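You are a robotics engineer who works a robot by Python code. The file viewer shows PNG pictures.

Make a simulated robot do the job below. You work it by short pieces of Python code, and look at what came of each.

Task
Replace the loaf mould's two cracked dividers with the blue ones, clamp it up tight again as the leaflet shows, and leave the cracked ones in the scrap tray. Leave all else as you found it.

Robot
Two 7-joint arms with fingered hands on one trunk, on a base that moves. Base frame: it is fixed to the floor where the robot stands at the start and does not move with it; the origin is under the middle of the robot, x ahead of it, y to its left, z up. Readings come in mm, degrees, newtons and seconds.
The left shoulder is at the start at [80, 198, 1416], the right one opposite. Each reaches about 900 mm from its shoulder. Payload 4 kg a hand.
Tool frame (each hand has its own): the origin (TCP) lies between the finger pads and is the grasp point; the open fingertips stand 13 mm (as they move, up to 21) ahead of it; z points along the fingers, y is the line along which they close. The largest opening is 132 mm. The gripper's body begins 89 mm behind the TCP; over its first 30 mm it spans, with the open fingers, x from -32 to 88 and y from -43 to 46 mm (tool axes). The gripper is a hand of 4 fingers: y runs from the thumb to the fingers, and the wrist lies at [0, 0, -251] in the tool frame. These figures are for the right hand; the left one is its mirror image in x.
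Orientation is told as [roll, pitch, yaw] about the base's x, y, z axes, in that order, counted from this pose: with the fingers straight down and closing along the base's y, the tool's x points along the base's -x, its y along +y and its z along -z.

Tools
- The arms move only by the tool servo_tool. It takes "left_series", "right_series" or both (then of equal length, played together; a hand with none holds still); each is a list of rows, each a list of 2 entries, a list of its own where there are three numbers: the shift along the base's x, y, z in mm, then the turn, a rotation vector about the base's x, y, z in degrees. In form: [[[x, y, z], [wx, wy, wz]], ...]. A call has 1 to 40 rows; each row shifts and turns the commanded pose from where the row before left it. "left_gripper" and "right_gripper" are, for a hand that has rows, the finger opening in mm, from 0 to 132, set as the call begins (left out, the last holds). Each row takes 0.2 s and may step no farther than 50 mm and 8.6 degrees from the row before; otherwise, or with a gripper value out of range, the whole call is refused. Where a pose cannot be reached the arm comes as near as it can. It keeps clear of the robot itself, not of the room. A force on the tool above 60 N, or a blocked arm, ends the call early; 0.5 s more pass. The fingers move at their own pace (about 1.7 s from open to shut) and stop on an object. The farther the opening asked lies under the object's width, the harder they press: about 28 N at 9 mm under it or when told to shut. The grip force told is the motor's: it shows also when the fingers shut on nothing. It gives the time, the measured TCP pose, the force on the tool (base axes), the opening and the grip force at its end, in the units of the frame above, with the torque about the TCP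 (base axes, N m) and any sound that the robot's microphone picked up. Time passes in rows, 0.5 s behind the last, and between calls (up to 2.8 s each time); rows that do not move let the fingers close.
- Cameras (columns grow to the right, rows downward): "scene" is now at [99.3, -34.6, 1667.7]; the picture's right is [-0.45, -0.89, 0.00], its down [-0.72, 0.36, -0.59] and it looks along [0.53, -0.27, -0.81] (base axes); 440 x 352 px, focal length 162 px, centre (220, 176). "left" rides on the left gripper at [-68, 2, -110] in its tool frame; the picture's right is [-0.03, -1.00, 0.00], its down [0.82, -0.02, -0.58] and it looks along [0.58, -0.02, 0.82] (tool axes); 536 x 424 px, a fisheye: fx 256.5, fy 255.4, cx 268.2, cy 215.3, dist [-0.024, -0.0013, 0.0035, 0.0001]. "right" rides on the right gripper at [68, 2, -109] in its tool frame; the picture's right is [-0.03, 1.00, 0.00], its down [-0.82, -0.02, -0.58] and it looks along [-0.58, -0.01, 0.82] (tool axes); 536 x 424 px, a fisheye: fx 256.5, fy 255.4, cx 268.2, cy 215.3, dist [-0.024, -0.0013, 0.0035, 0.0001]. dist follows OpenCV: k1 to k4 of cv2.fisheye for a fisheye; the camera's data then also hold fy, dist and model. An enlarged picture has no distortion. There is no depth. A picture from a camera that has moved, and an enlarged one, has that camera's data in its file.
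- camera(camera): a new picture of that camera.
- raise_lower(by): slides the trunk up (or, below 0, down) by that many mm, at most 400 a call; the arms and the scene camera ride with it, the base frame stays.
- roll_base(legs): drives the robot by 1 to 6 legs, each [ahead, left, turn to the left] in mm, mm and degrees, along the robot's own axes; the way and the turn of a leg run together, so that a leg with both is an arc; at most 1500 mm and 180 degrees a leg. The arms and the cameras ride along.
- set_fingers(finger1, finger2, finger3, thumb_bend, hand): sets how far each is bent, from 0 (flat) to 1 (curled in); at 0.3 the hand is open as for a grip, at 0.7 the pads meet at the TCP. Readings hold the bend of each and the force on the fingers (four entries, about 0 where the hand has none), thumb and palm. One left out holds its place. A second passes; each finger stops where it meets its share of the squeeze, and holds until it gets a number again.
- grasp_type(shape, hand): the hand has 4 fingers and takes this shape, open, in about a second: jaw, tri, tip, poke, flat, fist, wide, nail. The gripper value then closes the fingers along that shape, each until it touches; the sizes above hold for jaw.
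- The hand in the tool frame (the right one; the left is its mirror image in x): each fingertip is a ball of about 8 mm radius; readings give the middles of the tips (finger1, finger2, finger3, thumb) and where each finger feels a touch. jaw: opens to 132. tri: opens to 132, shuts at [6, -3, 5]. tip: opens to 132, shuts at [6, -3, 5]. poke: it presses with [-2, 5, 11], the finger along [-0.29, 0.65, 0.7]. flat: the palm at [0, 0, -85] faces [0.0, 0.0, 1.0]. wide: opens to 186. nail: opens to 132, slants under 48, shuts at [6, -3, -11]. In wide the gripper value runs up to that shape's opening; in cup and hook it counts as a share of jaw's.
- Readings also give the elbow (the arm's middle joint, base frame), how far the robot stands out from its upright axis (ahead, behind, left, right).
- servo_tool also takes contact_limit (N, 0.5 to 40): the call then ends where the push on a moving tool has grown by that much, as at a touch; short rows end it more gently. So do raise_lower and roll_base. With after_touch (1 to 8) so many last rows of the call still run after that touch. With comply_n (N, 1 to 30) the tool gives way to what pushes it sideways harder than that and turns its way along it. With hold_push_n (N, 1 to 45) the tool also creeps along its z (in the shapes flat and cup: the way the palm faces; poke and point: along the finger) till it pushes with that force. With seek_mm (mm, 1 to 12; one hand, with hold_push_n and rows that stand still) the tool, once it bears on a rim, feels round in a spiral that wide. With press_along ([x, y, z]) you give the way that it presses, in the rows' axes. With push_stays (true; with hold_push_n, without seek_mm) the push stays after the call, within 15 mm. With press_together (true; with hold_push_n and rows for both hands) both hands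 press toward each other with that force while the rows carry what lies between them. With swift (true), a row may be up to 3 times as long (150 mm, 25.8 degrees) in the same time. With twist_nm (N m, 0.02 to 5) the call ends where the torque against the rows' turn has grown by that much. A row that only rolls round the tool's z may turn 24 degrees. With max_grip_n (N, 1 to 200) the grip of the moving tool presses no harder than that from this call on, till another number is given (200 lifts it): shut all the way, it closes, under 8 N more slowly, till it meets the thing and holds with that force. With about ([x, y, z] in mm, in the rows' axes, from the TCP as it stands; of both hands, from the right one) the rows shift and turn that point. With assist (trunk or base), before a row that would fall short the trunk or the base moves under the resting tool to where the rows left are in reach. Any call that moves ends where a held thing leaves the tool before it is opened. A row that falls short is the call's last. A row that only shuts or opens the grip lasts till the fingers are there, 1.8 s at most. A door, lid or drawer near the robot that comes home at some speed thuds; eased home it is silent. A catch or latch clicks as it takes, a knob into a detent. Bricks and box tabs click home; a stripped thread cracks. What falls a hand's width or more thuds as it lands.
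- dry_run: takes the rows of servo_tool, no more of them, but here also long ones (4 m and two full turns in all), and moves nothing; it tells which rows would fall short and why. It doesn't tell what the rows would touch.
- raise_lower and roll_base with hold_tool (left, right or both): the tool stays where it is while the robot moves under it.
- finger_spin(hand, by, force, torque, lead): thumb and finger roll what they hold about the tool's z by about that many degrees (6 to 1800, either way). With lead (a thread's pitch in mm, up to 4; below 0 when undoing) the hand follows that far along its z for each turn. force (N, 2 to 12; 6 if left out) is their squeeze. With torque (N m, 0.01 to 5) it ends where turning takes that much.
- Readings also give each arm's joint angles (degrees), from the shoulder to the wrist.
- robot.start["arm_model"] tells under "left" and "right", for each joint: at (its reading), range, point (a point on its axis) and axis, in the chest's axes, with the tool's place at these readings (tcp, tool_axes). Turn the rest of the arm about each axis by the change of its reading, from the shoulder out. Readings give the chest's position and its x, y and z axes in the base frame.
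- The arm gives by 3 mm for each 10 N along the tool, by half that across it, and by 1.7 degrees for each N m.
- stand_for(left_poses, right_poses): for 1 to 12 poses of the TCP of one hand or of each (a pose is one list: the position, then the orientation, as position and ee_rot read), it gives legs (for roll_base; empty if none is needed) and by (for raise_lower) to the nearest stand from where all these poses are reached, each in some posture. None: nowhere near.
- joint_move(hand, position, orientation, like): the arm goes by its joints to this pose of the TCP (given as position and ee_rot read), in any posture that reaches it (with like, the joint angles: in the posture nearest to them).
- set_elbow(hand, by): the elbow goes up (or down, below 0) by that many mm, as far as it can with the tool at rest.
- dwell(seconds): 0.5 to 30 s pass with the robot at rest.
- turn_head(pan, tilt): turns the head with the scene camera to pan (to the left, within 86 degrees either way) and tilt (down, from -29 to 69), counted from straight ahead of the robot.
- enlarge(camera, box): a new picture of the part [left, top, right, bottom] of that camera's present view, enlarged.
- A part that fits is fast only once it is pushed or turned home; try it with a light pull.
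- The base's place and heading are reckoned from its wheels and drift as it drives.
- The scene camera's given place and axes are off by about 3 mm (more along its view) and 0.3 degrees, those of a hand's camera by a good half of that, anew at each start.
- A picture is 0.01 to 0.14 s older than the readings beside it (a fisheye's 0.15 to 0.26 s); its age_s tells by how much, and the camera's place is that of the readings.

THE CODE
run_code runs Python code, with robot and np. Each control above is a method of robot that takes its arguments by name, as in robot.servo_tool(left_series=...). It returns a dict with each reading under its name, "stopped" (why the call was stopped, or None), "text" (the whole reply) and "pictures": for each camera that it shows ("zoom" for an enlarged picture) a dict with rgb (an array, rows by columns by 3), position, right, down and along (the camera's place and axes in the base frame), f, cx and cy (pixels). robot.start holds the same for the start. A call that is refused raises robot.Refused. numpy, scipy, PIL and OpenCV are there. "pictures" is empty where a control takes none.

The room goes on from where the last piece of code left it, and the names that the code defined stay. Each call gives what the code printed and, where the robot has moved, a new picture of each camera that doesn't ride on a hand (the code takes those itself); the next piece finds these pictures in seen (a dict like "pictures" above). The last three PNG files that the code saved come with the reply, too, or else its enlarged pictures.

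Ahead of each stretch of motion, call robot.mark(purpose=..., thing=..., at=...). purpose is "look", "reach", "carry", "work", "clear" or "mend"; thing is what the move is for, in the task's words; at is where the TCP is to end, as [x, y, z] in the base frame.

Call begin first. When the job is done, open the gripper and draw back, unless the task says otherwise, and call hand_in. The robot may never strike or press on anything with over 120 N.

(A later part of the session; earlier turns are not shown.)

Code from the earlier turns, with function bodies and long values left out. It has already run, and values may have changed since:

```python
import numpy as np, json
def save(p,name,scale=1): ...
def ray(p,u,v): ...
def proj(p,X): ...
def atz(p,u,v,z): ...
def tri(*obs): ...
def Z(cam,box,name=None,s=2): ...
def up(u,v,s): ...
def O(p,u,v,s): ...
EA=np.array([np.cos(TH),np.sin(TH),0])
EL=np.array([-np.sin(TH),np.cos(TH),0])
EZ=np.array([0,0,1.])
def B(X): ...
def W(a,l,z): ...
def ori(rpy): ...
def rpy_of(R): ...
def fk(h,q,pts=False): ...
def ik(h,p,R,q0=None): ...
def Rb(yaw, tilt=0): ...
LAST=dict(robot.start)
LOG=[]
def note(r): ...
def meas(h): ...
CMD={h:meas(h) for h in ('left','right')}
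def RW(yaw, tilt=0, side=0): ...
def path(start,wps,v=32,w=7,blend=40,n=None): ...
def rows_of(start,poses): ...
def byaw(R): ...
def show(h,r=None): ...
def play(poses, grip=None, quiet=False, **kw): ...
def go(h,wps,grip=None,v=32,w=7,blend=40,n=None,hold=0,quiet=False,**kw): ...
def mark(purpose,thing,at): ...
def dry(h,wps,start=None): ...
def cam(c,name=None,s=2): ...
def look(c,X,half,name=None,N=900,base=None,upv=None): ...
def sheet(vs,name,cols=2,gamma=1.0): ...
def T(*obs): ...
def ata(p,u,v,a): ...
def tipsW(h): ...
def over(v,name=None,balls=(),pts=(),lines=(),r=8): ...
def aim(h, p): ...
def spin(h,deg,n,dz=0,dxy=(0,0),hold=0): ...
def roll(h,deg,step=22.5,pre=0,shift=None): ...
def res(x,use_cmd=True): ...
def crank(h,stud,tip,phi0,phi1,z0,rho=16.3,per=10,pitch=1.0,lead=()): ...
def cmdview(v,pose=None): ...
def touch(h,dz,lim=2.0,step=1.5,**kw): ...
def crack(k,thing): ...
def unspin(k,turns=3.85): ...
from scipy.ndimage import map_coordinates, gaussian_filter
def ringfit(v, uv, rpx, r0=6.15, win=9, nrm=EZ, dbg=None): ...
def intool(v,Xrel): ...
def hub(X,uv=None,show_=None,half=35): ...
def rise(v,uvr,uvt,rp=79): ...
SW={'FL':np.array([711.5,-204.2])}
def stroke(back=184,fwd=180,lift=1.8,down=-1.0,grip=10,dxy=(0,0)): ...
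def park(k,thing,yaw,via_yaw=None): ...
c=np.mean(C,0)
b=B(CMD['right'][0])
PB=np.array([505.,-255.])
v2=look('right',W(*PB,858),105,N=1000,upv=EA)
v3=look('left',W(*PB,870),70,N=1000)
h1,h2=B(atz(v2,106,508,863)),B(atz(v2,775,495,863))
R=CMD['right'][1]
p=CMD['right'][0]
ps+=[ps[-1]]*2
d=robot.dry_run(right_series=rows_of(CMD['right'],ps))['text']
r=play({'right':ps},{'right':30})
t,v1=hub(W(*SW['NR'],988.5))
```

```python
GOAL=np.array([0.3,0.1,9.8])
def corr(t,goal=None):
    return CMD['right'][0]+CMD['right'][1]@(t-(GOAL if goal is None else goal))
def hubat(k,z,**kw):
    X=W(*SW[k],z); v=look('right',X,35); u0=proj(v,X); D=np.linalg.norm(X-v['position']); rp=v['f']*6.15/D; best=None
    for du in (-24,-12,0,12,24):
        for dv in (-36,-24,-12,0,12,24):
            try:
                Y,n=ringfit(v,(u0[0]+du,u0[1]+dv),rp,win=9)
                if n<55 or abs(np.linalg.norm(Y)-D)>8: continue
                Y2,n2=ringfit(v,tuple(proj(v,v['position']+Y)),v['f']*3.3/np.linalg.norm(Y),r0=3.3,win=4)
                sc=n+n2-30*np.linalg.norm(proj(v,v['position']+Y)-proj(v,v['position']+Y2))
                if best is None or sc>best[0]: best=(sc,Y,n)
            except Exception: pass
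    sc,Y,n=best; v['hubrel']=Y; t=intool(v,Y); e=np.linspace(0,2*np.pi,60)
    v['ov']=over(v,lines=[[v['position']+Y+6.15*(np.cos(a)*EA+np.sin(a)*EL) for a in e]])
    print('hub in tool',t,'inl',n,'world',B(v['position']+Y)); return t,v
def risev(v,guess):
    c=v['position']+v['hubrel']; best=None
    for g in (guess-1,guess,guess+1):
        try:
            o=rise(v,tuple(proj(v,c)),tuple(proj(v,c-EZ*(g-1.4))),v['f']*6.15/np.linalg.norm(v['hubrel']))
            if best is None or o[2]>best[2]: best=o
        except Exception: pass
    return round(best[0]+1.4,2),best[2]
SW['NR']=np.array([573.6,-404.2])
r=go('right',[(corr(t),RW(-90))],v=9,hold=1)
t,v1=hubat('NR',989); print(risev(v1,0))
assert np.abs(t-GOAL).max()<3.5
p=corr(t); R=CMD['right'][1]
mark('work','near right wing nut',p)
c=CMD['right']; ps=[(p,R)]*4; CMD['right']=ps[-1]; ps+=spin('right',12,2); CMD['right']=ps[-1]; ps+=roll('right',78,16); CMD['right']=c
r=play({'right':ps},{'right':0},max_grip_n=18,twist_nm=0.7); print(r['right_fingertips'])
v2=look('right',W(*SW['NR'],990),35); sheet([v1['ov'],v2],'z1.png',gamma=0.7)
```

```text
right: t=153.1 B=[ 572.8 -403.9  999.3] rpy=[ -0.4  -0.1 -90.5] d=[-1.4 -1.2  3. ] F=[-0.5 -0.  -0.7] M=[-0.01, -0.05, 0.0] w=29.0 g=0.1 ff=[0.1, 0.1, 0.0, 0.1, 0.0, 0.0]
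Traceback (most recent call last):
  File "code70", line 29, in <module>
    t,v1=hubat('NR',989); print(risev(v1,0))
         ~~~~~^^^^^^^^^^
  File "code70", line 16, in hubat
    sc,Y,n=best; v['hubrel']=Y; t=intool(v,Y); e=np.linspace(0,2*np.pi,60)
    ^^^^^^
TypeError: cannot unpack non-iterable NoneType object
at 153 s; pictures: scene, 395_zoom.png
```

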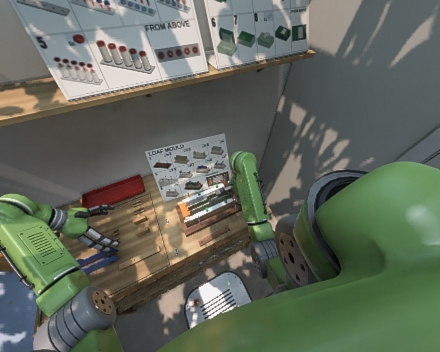

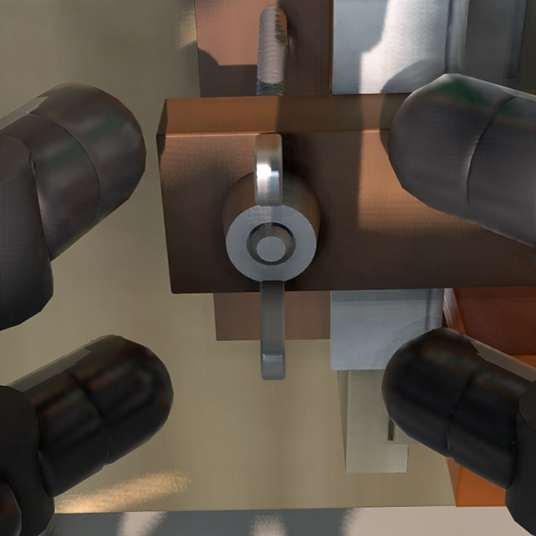

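```python
X=W(*SW['NR'],989); v=look('right',X,35); u0=proj(v,X); D=np.linalg.norm(X-v['position']); rp=v['f']*6.15/D
print(u0,D,rp); save(v,'z1.png')
Y,n=ringfit(v,tuple(u0),rp,win=9); print(Y,n,np.linalg.norm(Y))
print(ringfit(v,tuple(proj(v,v['position']+Y)),v['f']*3.3/np.linalg.norm(Y),r0=3.3,win=4))
```

```text
[449.5 449.5] 138.47096255947898 79.07142857142857
[ -32.   -65.3 -122.7] 12 142.59708132383247
(array([ -35.6,  -72.7, -136.2]), 19)
at 153 s; pictures: z1.png
```

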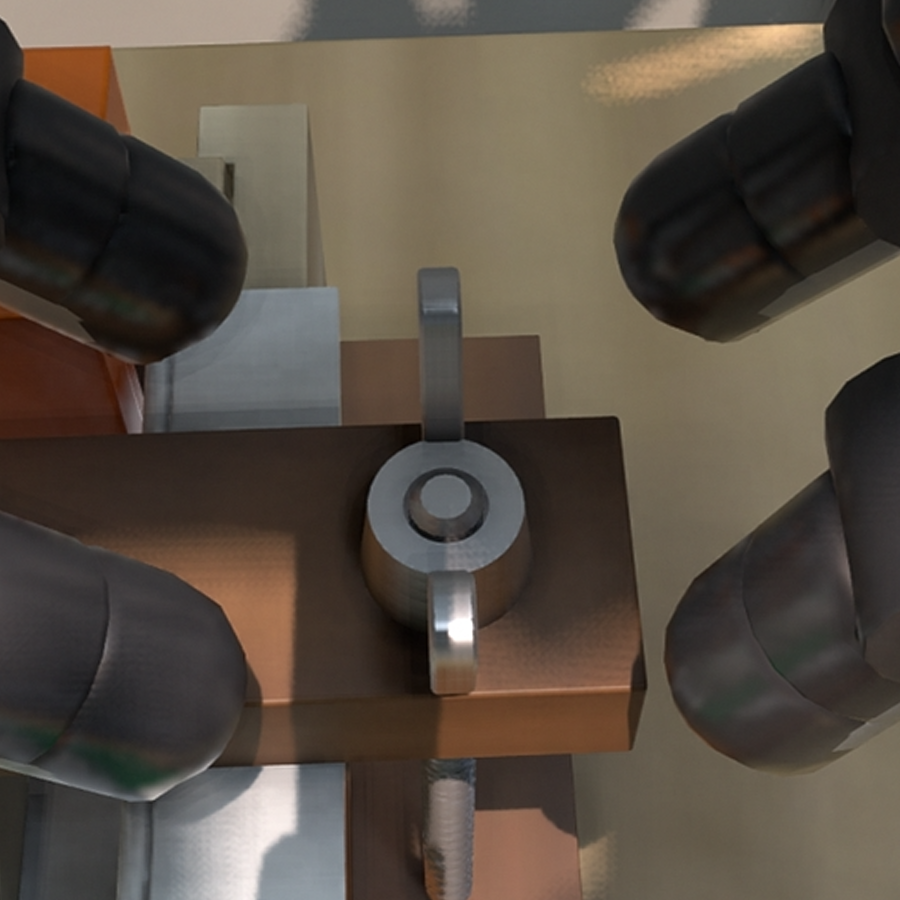

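```python
def findring(v,X,radii=(6.15,3.3),rng=90):
    im=gaussian_filter(np.asarray(v['rgb']).astype(float)**0.7,(1.5,1.5,0)); gy,gx=np.gradient(im,axis=(0,1))
    c=proj(v,X); ang=np.linspace(0,2*np.pi,48,endpoint=False); best=(-1,)
    us=np.arange(-rng,rng+1,2); U,V=np.meshgrid(us+c[0],us+c[1])
    for sc in (0.96,0.98,1,1.02,1.04):
        S=0
        for r0 in radii:
            for t in ang:
                q=(proj(v,X+r0*(np.cos(t)*EA+np.sin(t)*EL))-c)*sc; u=q/np.linalg.norm(q)
                yy=np.clip(np.round(V+q[1]).astype(int),0,im.shape[0]-1); xx=np.clip(np.round(U+q[0]).astype(int),0,im.shape[1]-1)
                S=S+np.minimum(np.linalg.norm(gx[yy,xx]*u[0]+gy[yy,xx]*u[1],axis=-1),0.9)
        i=np.unravel_index(S.argmax(),S.shape)
        if S[i]>best[0]: best=(S[i],(U[i],V[i]),sc)
    return best[1],best[2]
def hubX(X):
    v=look('right',X,35); D=np.linalg.norm(X-v['position']); uv,sc=findring(v,X)
    Y,n=ringfit(v,uv,v['f']*6.15/D*sc,win=5); v['hubrel']=Y; t=intool(v,Y); e=np.linspace(0,2*np.pi,60)
    v['ov']=over(v,lines=[[v['position']+Y+6.15*(np.cos(a)*EA+np.sin(a)*EL) for a in e]])
    print('hub in tool',t,'inl',n,'world',B(v['position']+Y)); v['n']=n; return t,v
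def hubat(k,z): return hubX(W(*SW[k],z))
t,v1=hubat('NR',989); print(risev(v1,0))
assert np.abs(t-GOAL).max()<3.5 and v1['n']>70
p=corr(t); R=CMD['right'][1]
mark('work','near right wing nut',p)
def crackps(p,R):
    c=CMD['right']; ps=[(p,R)]*4; CMD['right']=ps[-1]; ps+=spin('right',12,2); CMD['right']=ps[-1]; ps+=roll('right',78,16); CMD['right']=c; return ps
r=play({'right':crackps(p,R)},{'right':0},max_grip_n=18,twist_nm=0.7); print(r['right_fingertips'])
v2=look('right',W(*SW['NR'],990),35); sheet([v1['ov'],v2],'z1.png',gamma=0.7)
```

```text
hub in tool [ 1.6 -0.  13.5] inl 101 world [ 574.1 -401.1  985.7]
(0.02, 120)
Traceback (most recent call last):
  File "code72", line 23, in <module>
    assert np.abs(t-GOAL).max()<3.5 and v1['n']>70
           ^^^^^^^^^^^^^^^^^^^^^^^^^^^^^^^^^^^^^^^
AssertionError
at 153 s; pictures: 400_zoom.png
```

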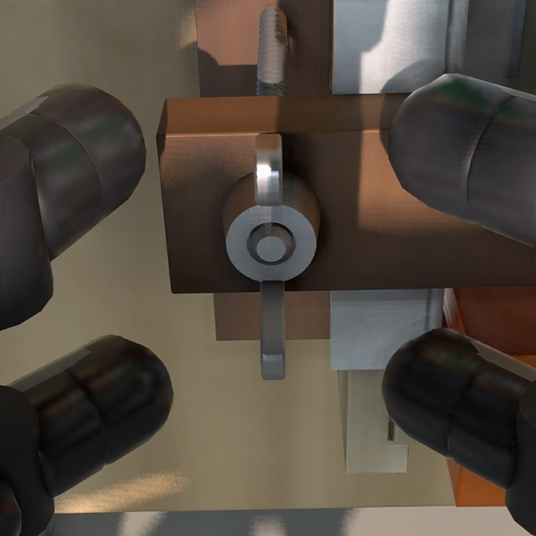

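```python
r=note(robot.dwell(seconds=0.5)); show('right',r); print(r['chest position'],LOG[-1]['chest position'],LOG[-2]['chest position'])
t,v1=hubat('NR',989)
```

```text
right: t=153.6 B=[ 573.2 -403.1 1000.9] rpy=[ -0.2   0.1 -90.5] d=[-1.  -0.3  4.6] F=[ 0.5 -0.2  0.8] M=[0.02, 0.03, -0.01] w=29.0 g=0.0 ff=[0.0, 0.1, 0.0, 0.0, 0.1, 0.0]
[110.0, -182.8, 1432.2] [110.2, -182.9, 1432.2] [110.1, -182.8, 1432.2]
hub in tool [ 1.1 -0.2 11.7] inl 104 world [ 572.3 -402.6  990.3]
at 154 s; pictures: scene, 403_zoom.png
```

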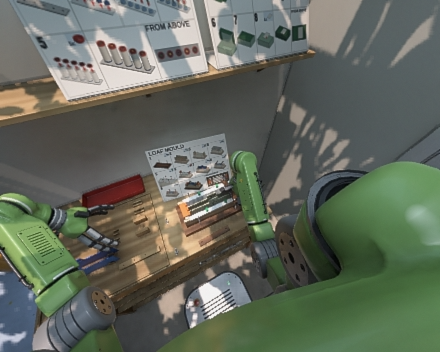

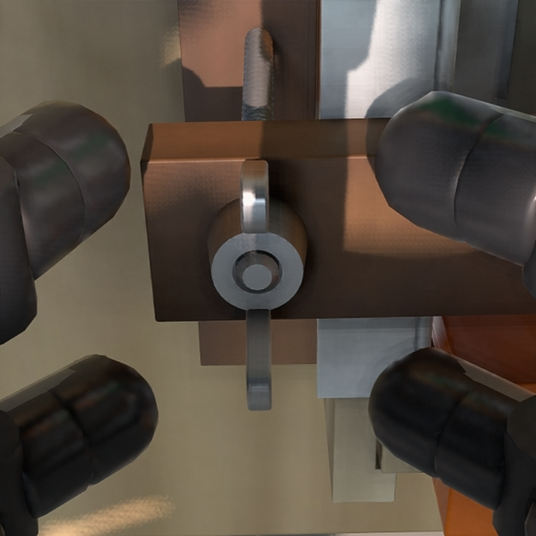

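```python
def crackps(p,R):
    c=CMD['right']; ps=[(p,R)]*4; CMD['right']=ps[-1]; ps+=spin('right',12,2); CMD['right']=ps[-1]; ps+=roll('right',78,16); CMD['right']=c; return ps
p=corr(t,[0.3,0.1,10.3]); R=CMD['right'][1]
mark('work','near right wing nut',p)
r=play({'right':crackps(p,R)},{'right':0},max_grip_n=18,twist_nm=0.7); print(r['right_fingertips'])
r=note(robot.set_fingers(finger1=0.45,finger2=0.27,finger3=0.6,thumb_bend=0.6,hand='right')); show('right',r); print(r['right_fingertips'])
t,v1=hubat('NR',989); print(risev(v1,0.2)); sheet([v1['ov'],look('left',W(*SW['NR'],992),35)],'z1.png',gamma=0.7)
```

```text
right: t=156.5 B=[ 571.1 -403.9  999.6] rpy=[-0.1  0.1 -0.4] d=[-2.8 -2.   4.7] F=[-1.1 -1.1  0.1] M=[-0.01, -0.09, -0.07] w=0.0 g=15.8 ff=[17.1, 15.3, 17.7, 0.1, 12.4, 0.0]
[[17.8, 8.8, 4.9], [-17.2, 5.0, 3.0], [-17.4, -8.0, 4.5], [19.7, -3.3, 3.8]]
right: t=157.8 B=[ 571.2 -403.1 1000.5] rpy=[-0.1  0.1 -0.4] d=[-2.7 -1.2  5.6] F=[-0.3 -2.2  0.2] M=[0.01, -0.02, -0.04] w=43.1 g=0.5 ff=[0.0, 1.7, 0.1, 0.1, 0.1, 0.1]
[[17.5, 34.8, 7.0], [-17.6, 37.3, 10.3], [-18.6, -23.6, 5.6], [19.5, -24.4, 5.5]]
hub in tool [-0.2 -0.2 10.6] inl 95 world [ 571.9 -403.5  989.7]
(0.19, 108)
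at 158 s; pictures: scene, z1.png
```

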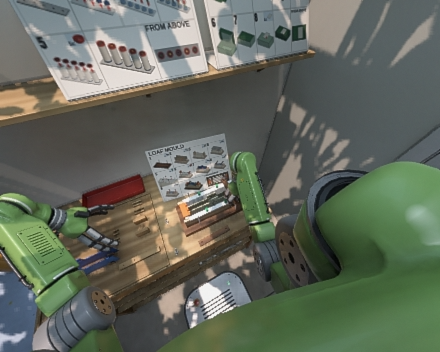

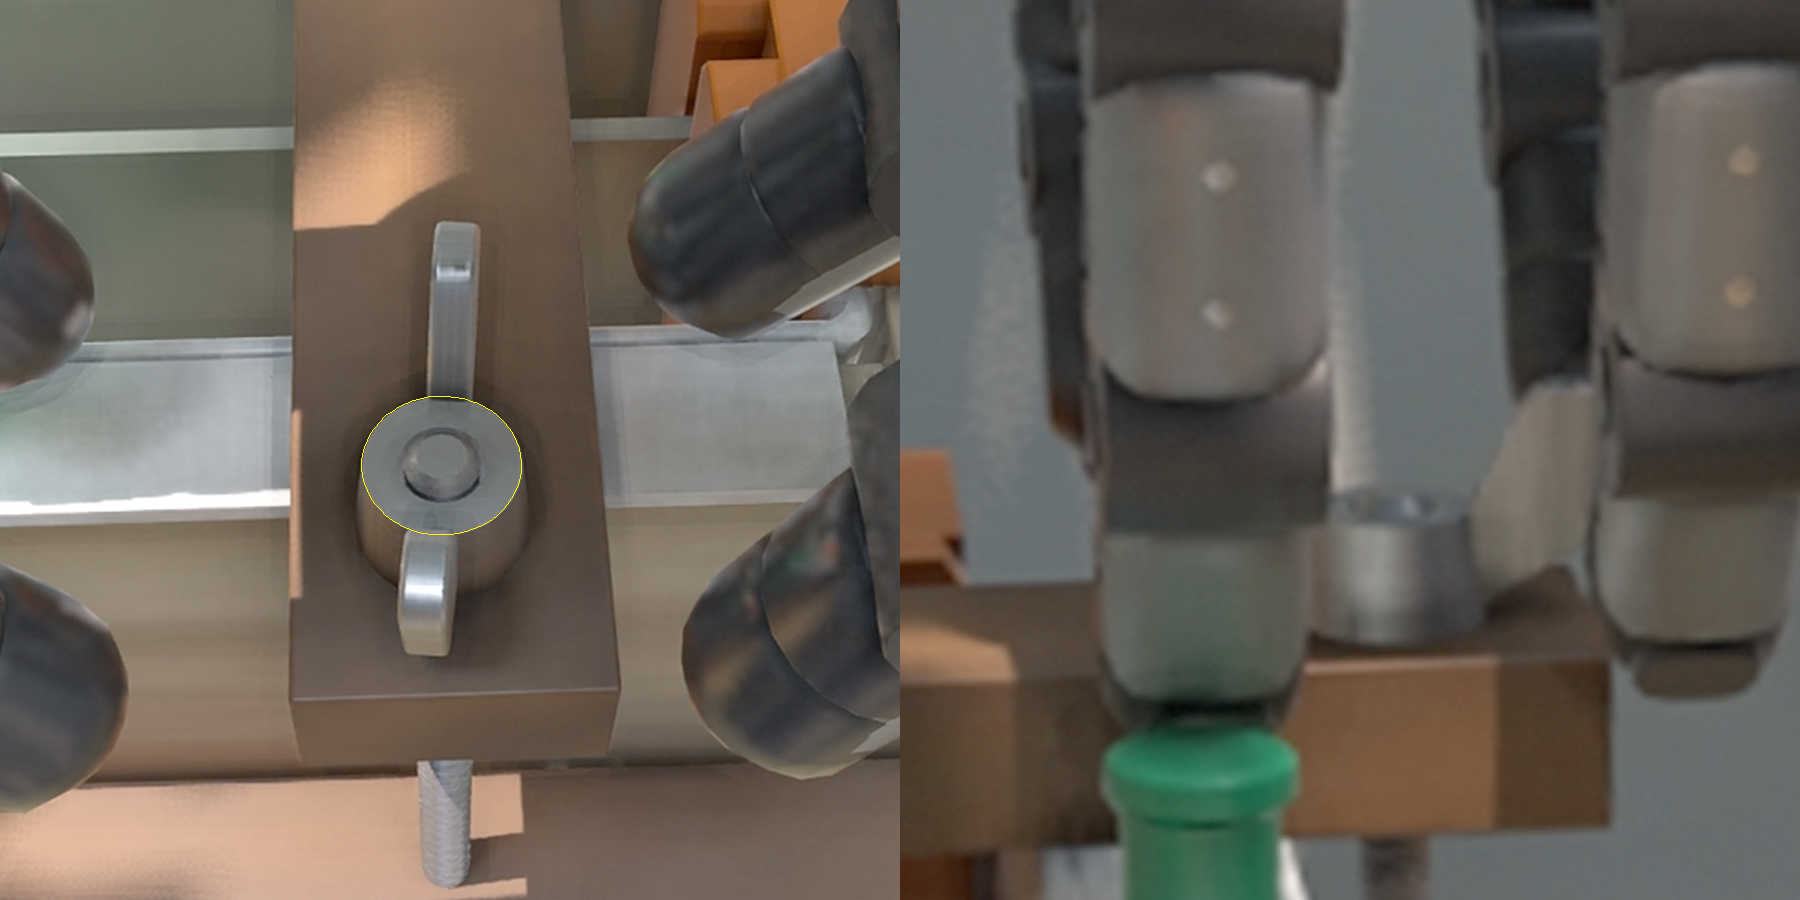

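```python
cNR=CMD['right'][0]+CMD['right'][1]@np.array([t[0]-0.3,t[1]-0.1,0]); zc=B(CMD['right'][0])[2]-(t[2]-10.0)-0.2   # command that gives a seated grip
mark('mend','near right wing nut',CMD['right'][0]+EZ*5)
r=go('right',[(CMD['right'][0]+W(0,-3,6),None)],n=1,quiet=True)
r=note(robot.set_fingers(finger1=0.45,finger2=0.27,hand='right')); show('right',r); print(r['right_fingertips'])
def unspin(c,zc,turns,z0=0.2,zend=3.4,ph0=118,phc=141):
    R=CMD['right'][1]; s=B(c)[:2]; tip=(18.2,48.8)
    ps=crank('right',s,tip,ph0,phc+360*turns,zc+z0-1.2,per=10,pitch=(zend-z0)/turns,rho=16.0,lead=(0.3,0.7,1,1))
    q=ps[-1][0]; e=W(*s,zc+zend); ps+=[(q+(e-q)*u,R) for u in (0.1,0.4,0.75,1)]
    k=len(ps)//2 if len(ps)>40 else len(ps)
    r=play({'right':ps[:k]},quiet=(k<len(ps)))
    if k<len(ps): r=play({'right':ps[k:]})
    return r
assert LAST['right_fingertips'][1][1]>70
mark('work','near right wing nut',cNR+EZ*3)
r=unspin(cNR,zc,4.5)
r=play({'right':[CMD['right']]},{'right':18})
t,v1=hubat('NR',992.5); print(risev(v1,3.5)); sheet([v1['ov'],look('left',W(*SW['NR'],992),35)],'z1.png',gamma=0.7)
```

```text
right: t=159.7 B=[ 571.8 -408.7 1002.7] rpy=[-0.1  0.  -0.5] d=[-2.1 -3.8  1.8] F=[-0.7 -5.   1.8] M=[-0.02, -0.04, -0.1] w=58.7 g=2.3 ff=[0.1, 4.9, 0.0, 0.1, 0.1, 0.0]
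[[18.3, 49.1, 5.5], [-18.4, 48.0, 10.1], [-18.6, -23.6, 5.6], [19.5, -24.4, 5.5]]
Traceback (most recent call last):
  File "code75", line 14, in <module>
    assert LAST['right_fingertips'][1][1]>70
           ^^^^^^^^^^^^^^^^^^^^^^^^^^^^^^^^^
AssertionError
at 160 s; pictures: scene
```

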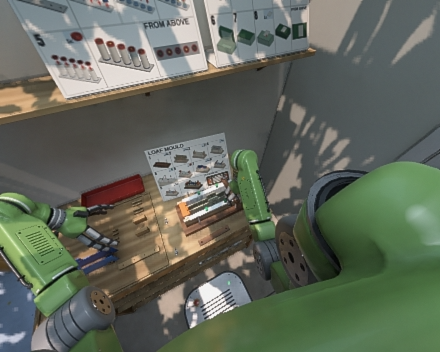

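```python
print(r.get('right_touch'))
va=look('right',W(590,-360,985),35); vb_=look('left',W(590,-360,985),35); sheet([va,vb_],'z1.png',gamma=0.7)
```

```text
[None, [-20.6, 52.1, 16.8], None, None]
at 160 s; pictures: z1.png
```

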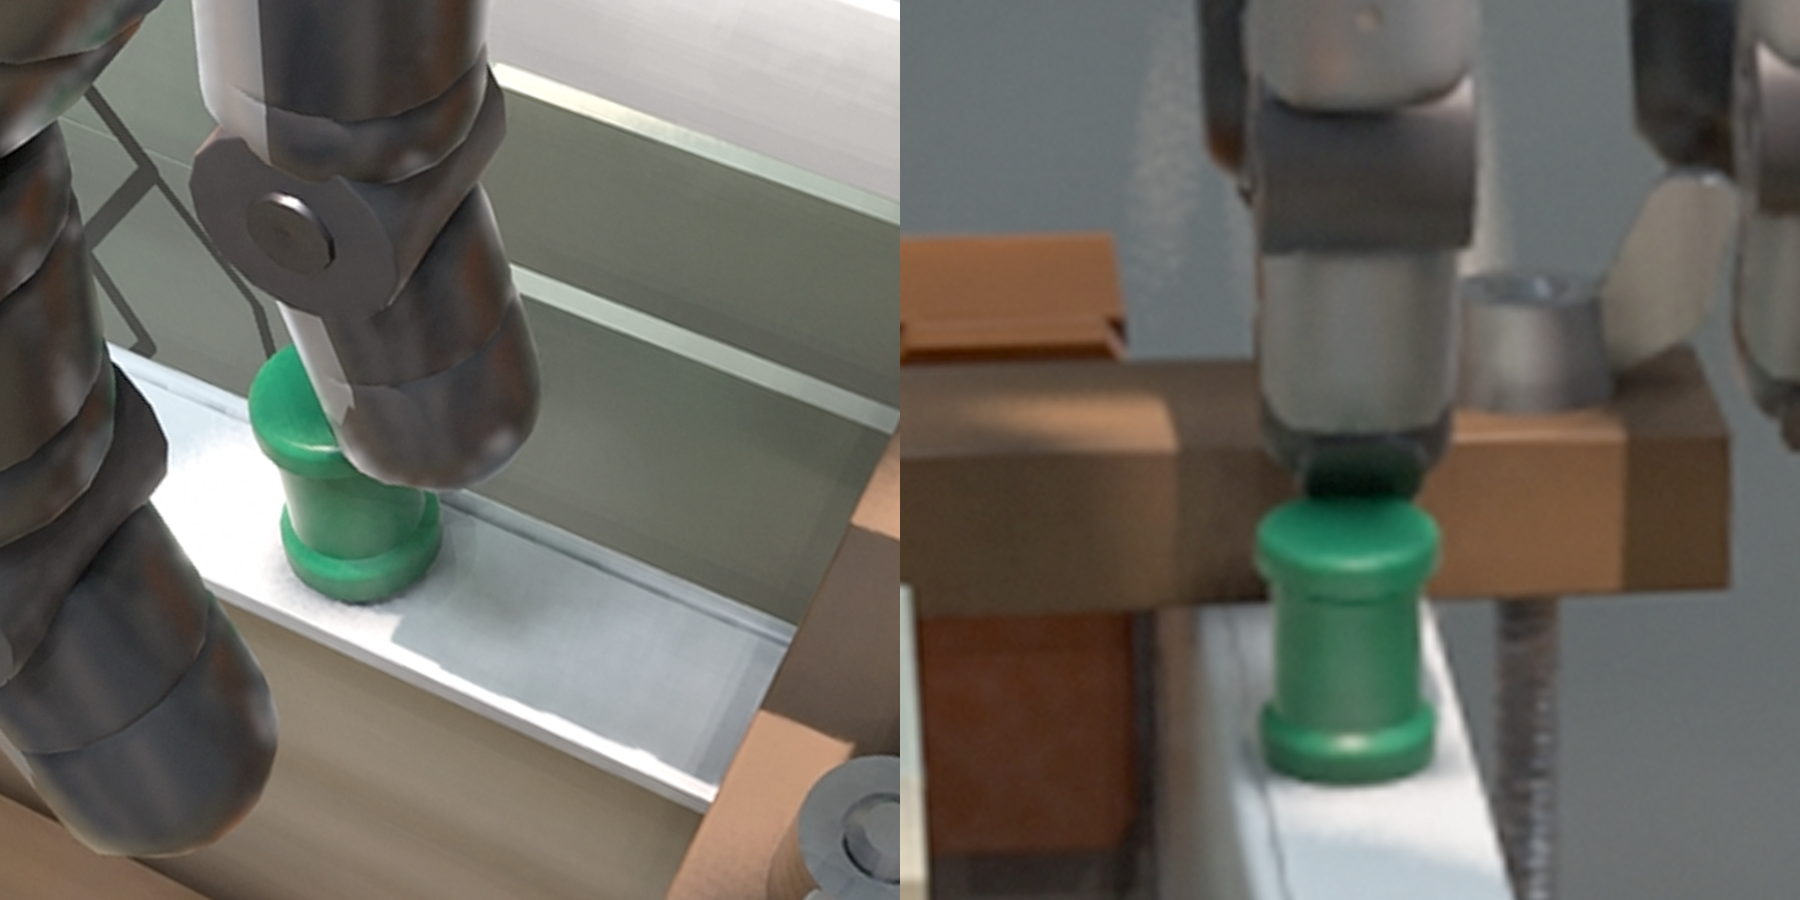

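```python
mark('mend','near right wing nut',CMD['right'][0]+W(0,-10,7))
r=go('right',[(CMD['right'][0]+W(0,-10,7),None)],n=2)
r=note(robot.set_fingers(finger1=0.45,finger2=0.17,hand='right')); show('right',r); print(r['right_fingertips'])
assert LAST['right_fingertips'][1][1]>75
def unspin(c,zc,turns,z0=0.2,zend=3.4,ph0=118,phc=141,up=7):
    R=CMD['right'][1]; s=B(c)[:2]; tip=(18.2,48.8)
    ps=crank('right',s,tip,ph0,phc+360*turns,zc+z0-1.0,per=10,pitch=(zend-z0)/turns,rho=16.0,lead=(0.3,0.7,1,1,1))
    q=ps[-1][0]; e=W(*s,zc+zend+up); ps+=[(q+(e-q)*u,R) for u in (0.1,0.4,0.75,1)]
    k=len(ps)//2 if len(ps)>40 else len(ps)
    r=play({'right':ps[:k]},quiet=(k<len(ps)))
    if k<len(ps): r=play({'right':ps[k:]})
    return r
mark('work','near right wing nut',cNR+EZ*3)
r=unspin(cNR,zc,4.5)
r=play({'right':[CMD['right']]},{'right':20})
t,v1=hubat('NR',992.5); print(risev(v1,3.5)); sheet([v1['ov'],look('left',W(*SW['NR'],992),35)],'z1.png',gamma=0.7)
```

```text
right: t=160.6 B=[ 573.4 -415.7 1009.8] rpy=[-0.1  0.1 -0.2] d=[-0.5 -0.8  1.9] F=[0.4 0.4 0.3] M=[-0.02, 0.0, -0.02] w=58.7 g=0.1 ff=[0.0, 0.0, 0.0, 0.0, 0.0, 0.0]
right: t=161.5 B=[ 573.1 -416.1 1009.3] rpy=[-0.1  0.2 -0.3] d=[-0.8 -1.2  1.4] F=[ 0.2  1.2 -0.3] M=[0.03, 0.03, 0.01] w=58.4 g=0.1 ff=[0.0, 0.0, 0.0, 0.0, 0.1, 0.0]
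[[18.3, 49.1, 5.5], [-18.0, 87.3, -0.9], [-18.6, -23.6, 5.6], [19.5, -24.4, 5.5]]
right: t=173.5 B=[ 572.  -402.6 1008.8] rpy=[-0.1 -0.1 -0.3] d=[-2.4 -0.4  4.4] F=[-0.3 -0.1  0.3] M=[-0.02, 0.01, -0.02] w=49.7 g=0.2 ff=[0.0, 0.0, 0.0, 0.1, 0.0, 0.0]
right: t=174.8 B=[ 572.7 -402.7 1008.2] rpy=[-0.2  0.2 -0.4] d=[-1.7 -0.6  3.8] F=[-0.3  0.3  1.2] M=[0.01, -0.03, 0.0] w=31.8 g=0.1 ff=[0.1, 0.1, 0.0, 0.1, 0.2, 0.0]
hub in tool [5.8 5.8 3.9] inl 9 world [ 566.8 -398.1 1003.2]
Traceback (most recent call last):
  File "code77", line 17, in <module>
    t,v1=hubat('NR',992.5); print(risev(v1,3.5)); sheet([v1['ov'],look('left',W(*SW['NR'],992),35)],'z1.png',gamma=0.7)
                                  ~~~~~^^^^^^^^
  File "code70", line 26, in risev
    return round(best[0]+1.4,2),best[2]
                 ~~~~^^^
TypeError: 'NoneType' object is not subscriptable
at 175 s; pictures: scene, 425_zoom.png
```

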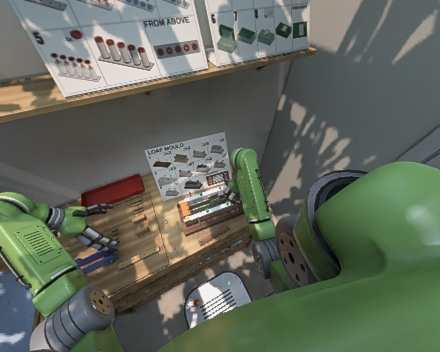

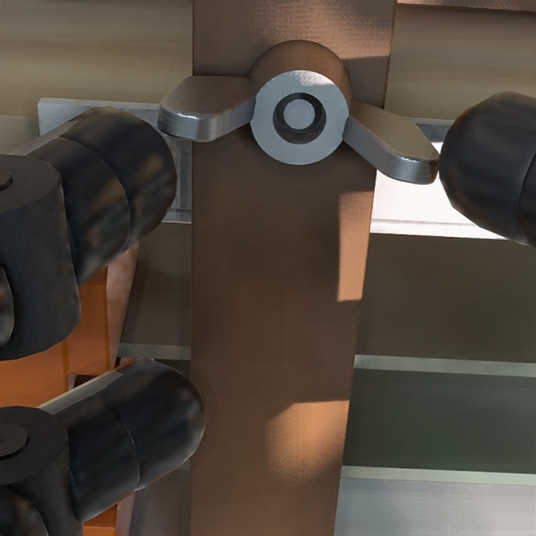

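```python
print([(l['clock'],l['stopped'],l['right_fingertips'],l['right_finger forces'],l['right_ft_force'],l.get('sound')) for l in LOG[-3:]]); print(LOG[-2]['text'][-500:])
va=look('scene',W(620,-300,930),230,'z1.png',N=1200,upv=EA); vb_=look('left',W(620,-300,950),140,'z2.png',N=1200); R10=cam('right','r.png')
```

```text
[(167.4, None, [[17.7, 46.8, 4.9], [-18.0, 87.3, -0.9], [-18.6, -23.6, 5.6], [19.5, -24.4, 5.5]], [2.4, 0.2, 0.0, 0.0, 0.0, 0.1], [-0.1, 2.9, 0.4], None), (173.5, None, [[17.3, 40.3, 5.6], [-18.0, 87.3, -0.9], [-18.6, -23.6, 5.6], [19.5, -24.4, 5.5]], [0.0, 0.0, 0.0, 0.1, 0.0, 0.0], [-0.3, 0.0, 0.3], None), (174.8, None, [[18.2, 28.6, 5.5], [-18.0, 40.9, 4.8], [-18.2, -17.9, 5.9], [18.2, -18.7, 4.8]], [0.1, 0.1, 0.0, 0.1, 0.2, 0.0], [-0.1, 0.4, 1.2], None)]
 [-18.6, -23.6, 5.6], [19.5, -24.4, 5.5]]
right_joint angles: [13.7, -35.1, 72.6, 75.1, 119.9, 147.6, 16.4]
right_elbow: [128.2, -415.9, 1176.9]
right joints allow a turn about the tool's z of: [170.0, -30.0]
trunk travel left (down, up): [-829.0, 11.0]
robot x, y, heading: [105.2, -183.8, -23.9]
stands out: [551.0, 275.0, 402.0, 340.0]
chest position: [109.4, -183.6, 1424.3]
chest axes: [[0.9149, -0.4037, -0.0012], [0.4037, 0.9149, -0.0003], [0.0012, -0.0002, 1.0]]
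head pan, tilt: [-26.7, 53.6]
at 175 s; pictures: z1.png, z2.png, r.png
```

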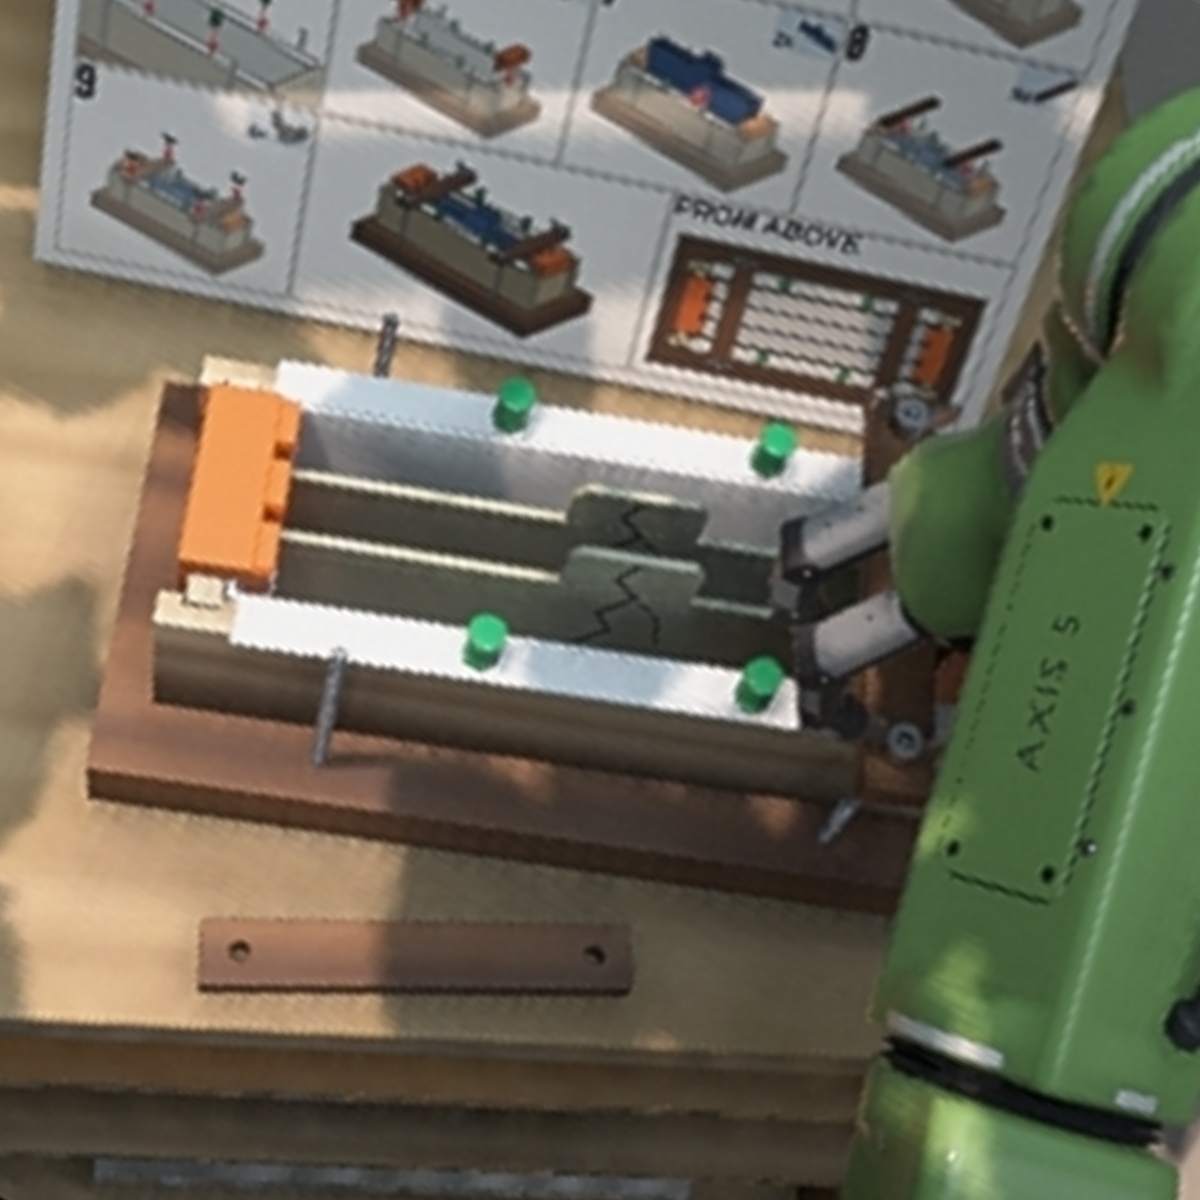

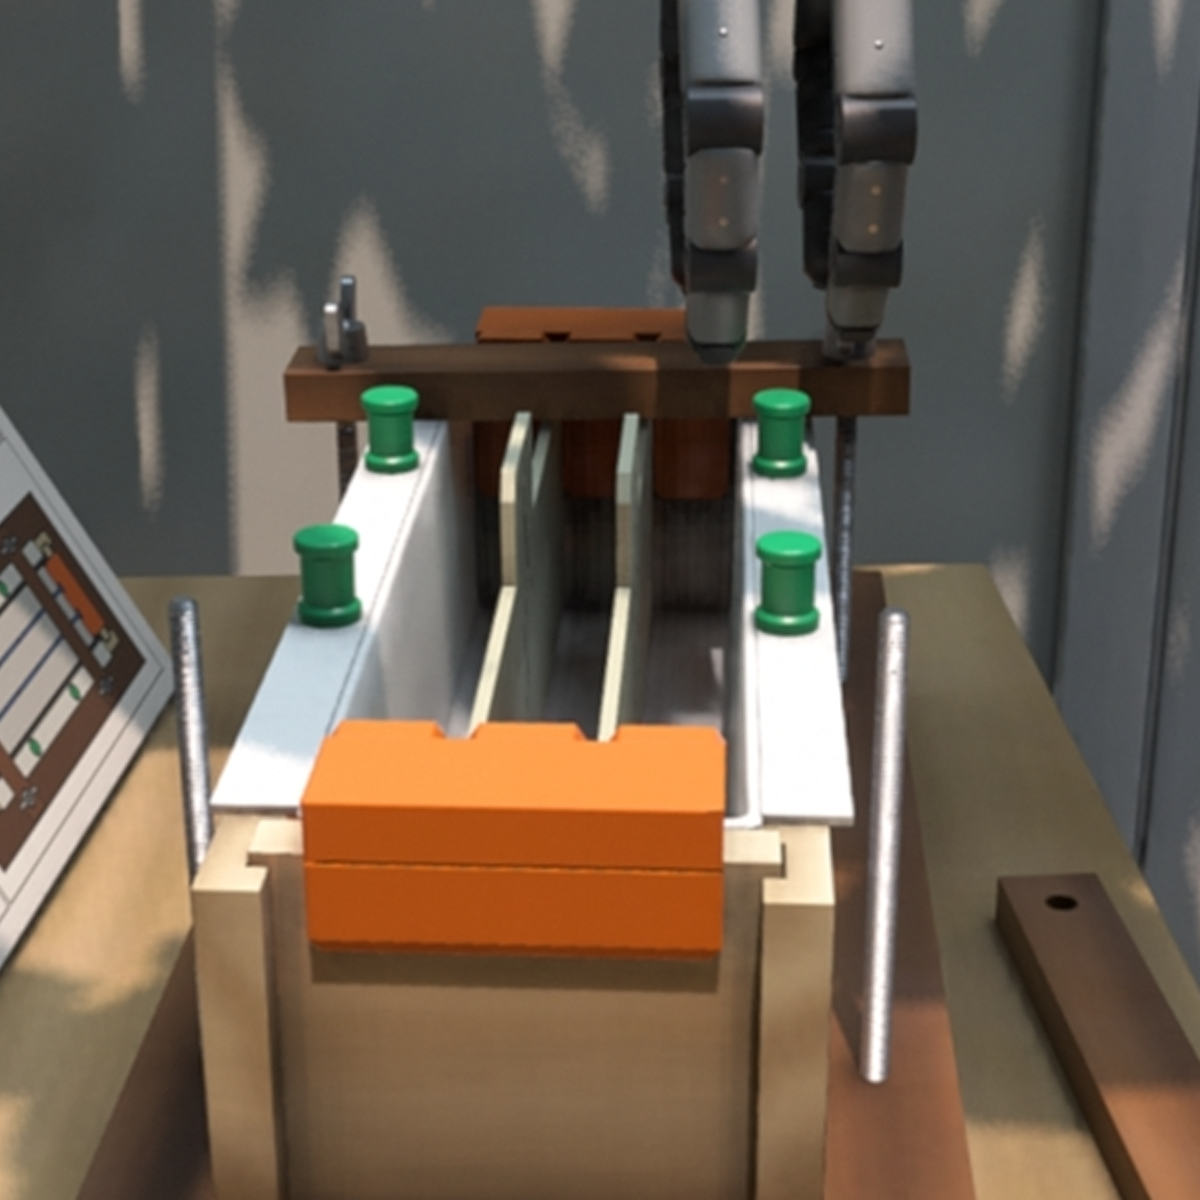

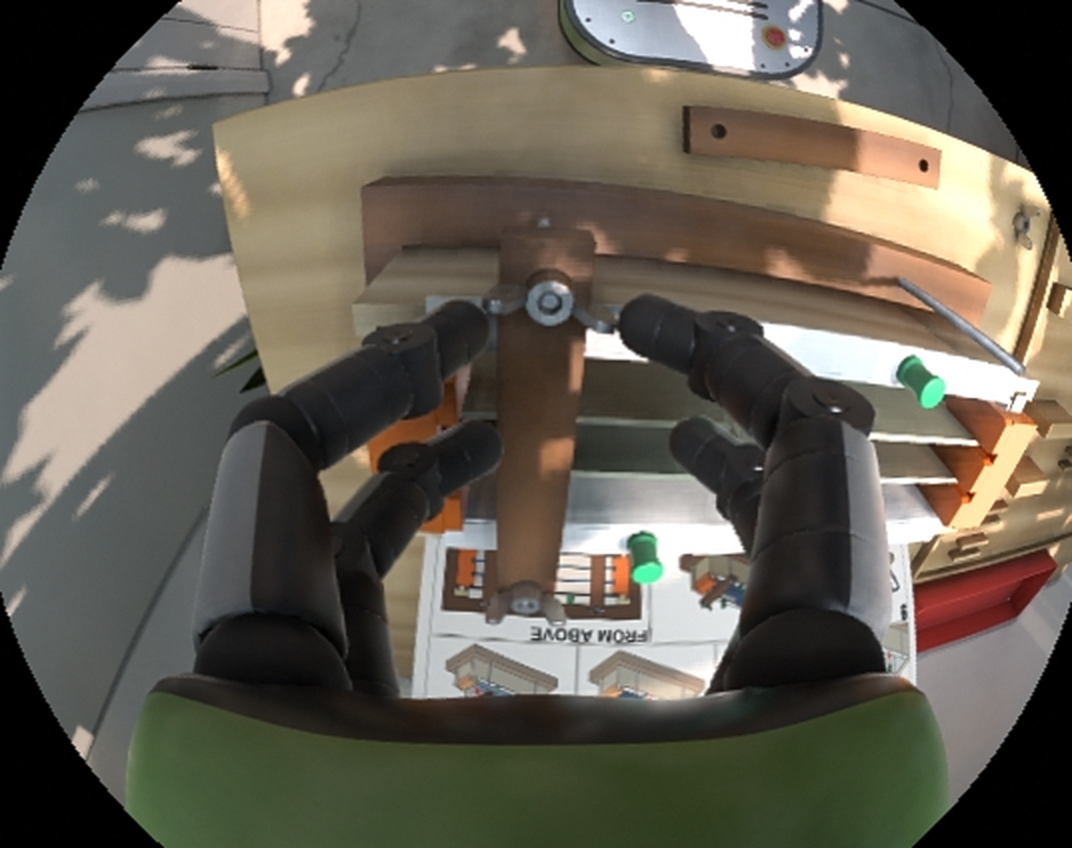

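```python
print([(l['clock'],l['chest position'][2],B(l['right_position'])) for l in LOG[-5:]])
t,v1=hubX(W(556,-400,992)); print(risev(v1,3)); sheet([v1['ov'],look('left',W(556,-400,992),35)],'z1.png',gamma=0.7)
```

```text
[(158.6, 1427.4, array([ 571.5, -406.6, 1003.8])), (160.6, 1428.4, array([ 573.4, -415.7, 1009.8])), (167.4, 1427.3, array([ 573.3, -451.8,  997.1])), (173.5, 1424.3, array([ 572. , -402.6, 1008.8])), (174.8, 1425.0, array([ 572.7, -402.7, 1008.2]))]
hub in tool [20.6  4.2 16.2] inl 102 world [ 551.9 -399.6  990.9]
(2.95, 120)
at 175 s; pictures: z1.png
```

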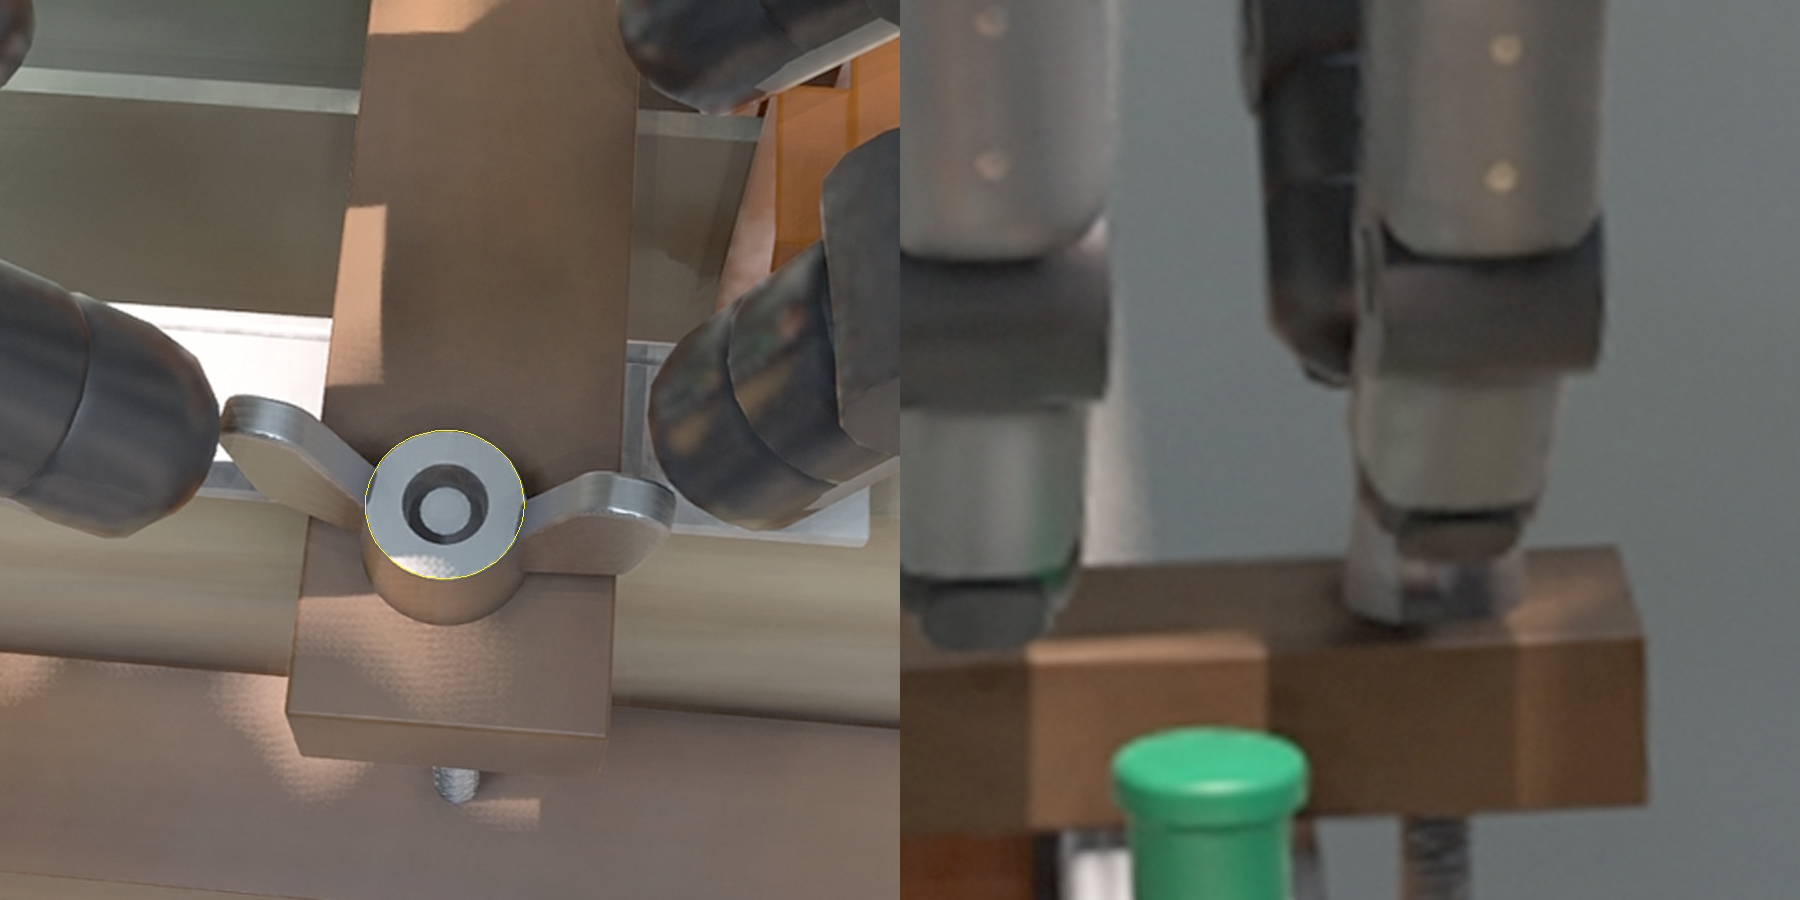

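```python
def wingyaw(v,guess):
    # angle of the wings (as hand yaw, bench frame) from the edges of the wing tops
    im=gaussian_filter(np.asarray(v['rgb']).astype(float)**0.7,(1.2,1.2,0)); gy,gx=np.gradient(im,axis=(0,1)); c=v['position']+v['hubrel']; best=(-1,0)
    for a in np.arange(guess-25,guess+25.1,0.5):
        e=np.cos(np.radians(a))*EA+np.sin(np.radians(a))*EL; n=np.cross(EZ,e); S=0
        for s in (-1,1):
            for rr,zz in ((7.5,2.0),(8.5,3.6),(9.5,5.2),(10.5,6.8),(11.5,8.3),(12.5,9.3),(13.5,9.5),(14.5,9.4)):
                for sd in (-1,1):
                    X=c+s*rr*e+zz*EZ+sd*1.7*n; q=proj(v,X); u=proj(v,X+0.5*n)-q; u/=np.linalg.norm(u); i,j=int(round(q[1])),int(round(q[0]))
                    if 0<=i<im.shape[0] and 0<=j<im.shape[1]: S+=min(np.linalg.norm(gx[i,j]*u[0]+gy[i,j]*u[1]),1.2)
        if S>best[0]: best=(S,a)
    return best[1]
yw=wingyaw(v1,-100); print(yw)
SW['NR']=np.array([552.3,-399.6])
p=corr(t); mark('reach','near right wing nut',p)
p0=CMD['right'][0]
ps=path(CMD['right'],[(p0+EZ*13,None),(p+EZ*19,RW(-15))],v=9,blend=6); c=CMD['right']; CMD['right']=ps[-1]; ps+=roll('right',yw+15,22); CMD['right']=c
ps+=path(ps[-1],[(p+EZ*0.5,None)],v=9); ps+=[ps[-1]]*4
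d=robot.dry_run(right_series=rows_of(CMD['right'],ps[:5]))['text']; print(d[:100])
print(dry('right',[(p+EZ*19,RW(0)),(p+EZ*19,RW(-100)),(p,RW(-100)),(p,RW(0)),(p,RW(80)),(p+EZ*25,RW(80))]))
```

```text
-103.5
every row is in reach
right fingertips at the last pose, as now bent (base frame): [[353.0, -554.0, 
every row is in reach
at 175 s; pictures: scene
```

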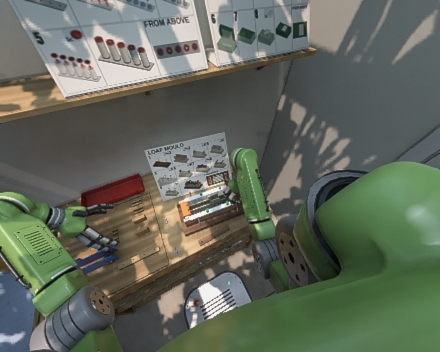

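```python
r=play({'right':ps},{'right':30}); print(r['right_fingertips'],r['chest position'])
t,v1=hubat('NR',992); print(risev(v1,3),wingyaw(v1,-103)); sheet([v1['ov'],look('left',W(*SW['NR'],992),35)],'z1.png',gamma=0.7)
```

```text
right: t=178.6 B=[ 552.7 -399.1 1001.9] rpy=[  -0.4    0.1 -103.8] d=[-1.3 -1.1  3.4] F=[ 0.6 -0.5  0. ] M=[-0.03, 0.03, -0.02] w=29.8 g=0.1 ff=[0.0, 0.1, 0.0, 0.0, 0.1, 0.1]
[[18.1, 23.6, 4.4], [-18.5, 22.7, 4.3], [-17.8, -22.8, 5.1], [19.2, -23.7, 4.4]] [110.6, -183.5, 1434.1]
hub in tool [-1.4  0.  10. ] inl 99 world [ 552.  -399.9  991.9]
(2.95, 120) -103.0
at 179 s; pictures: scene, z1.png
```

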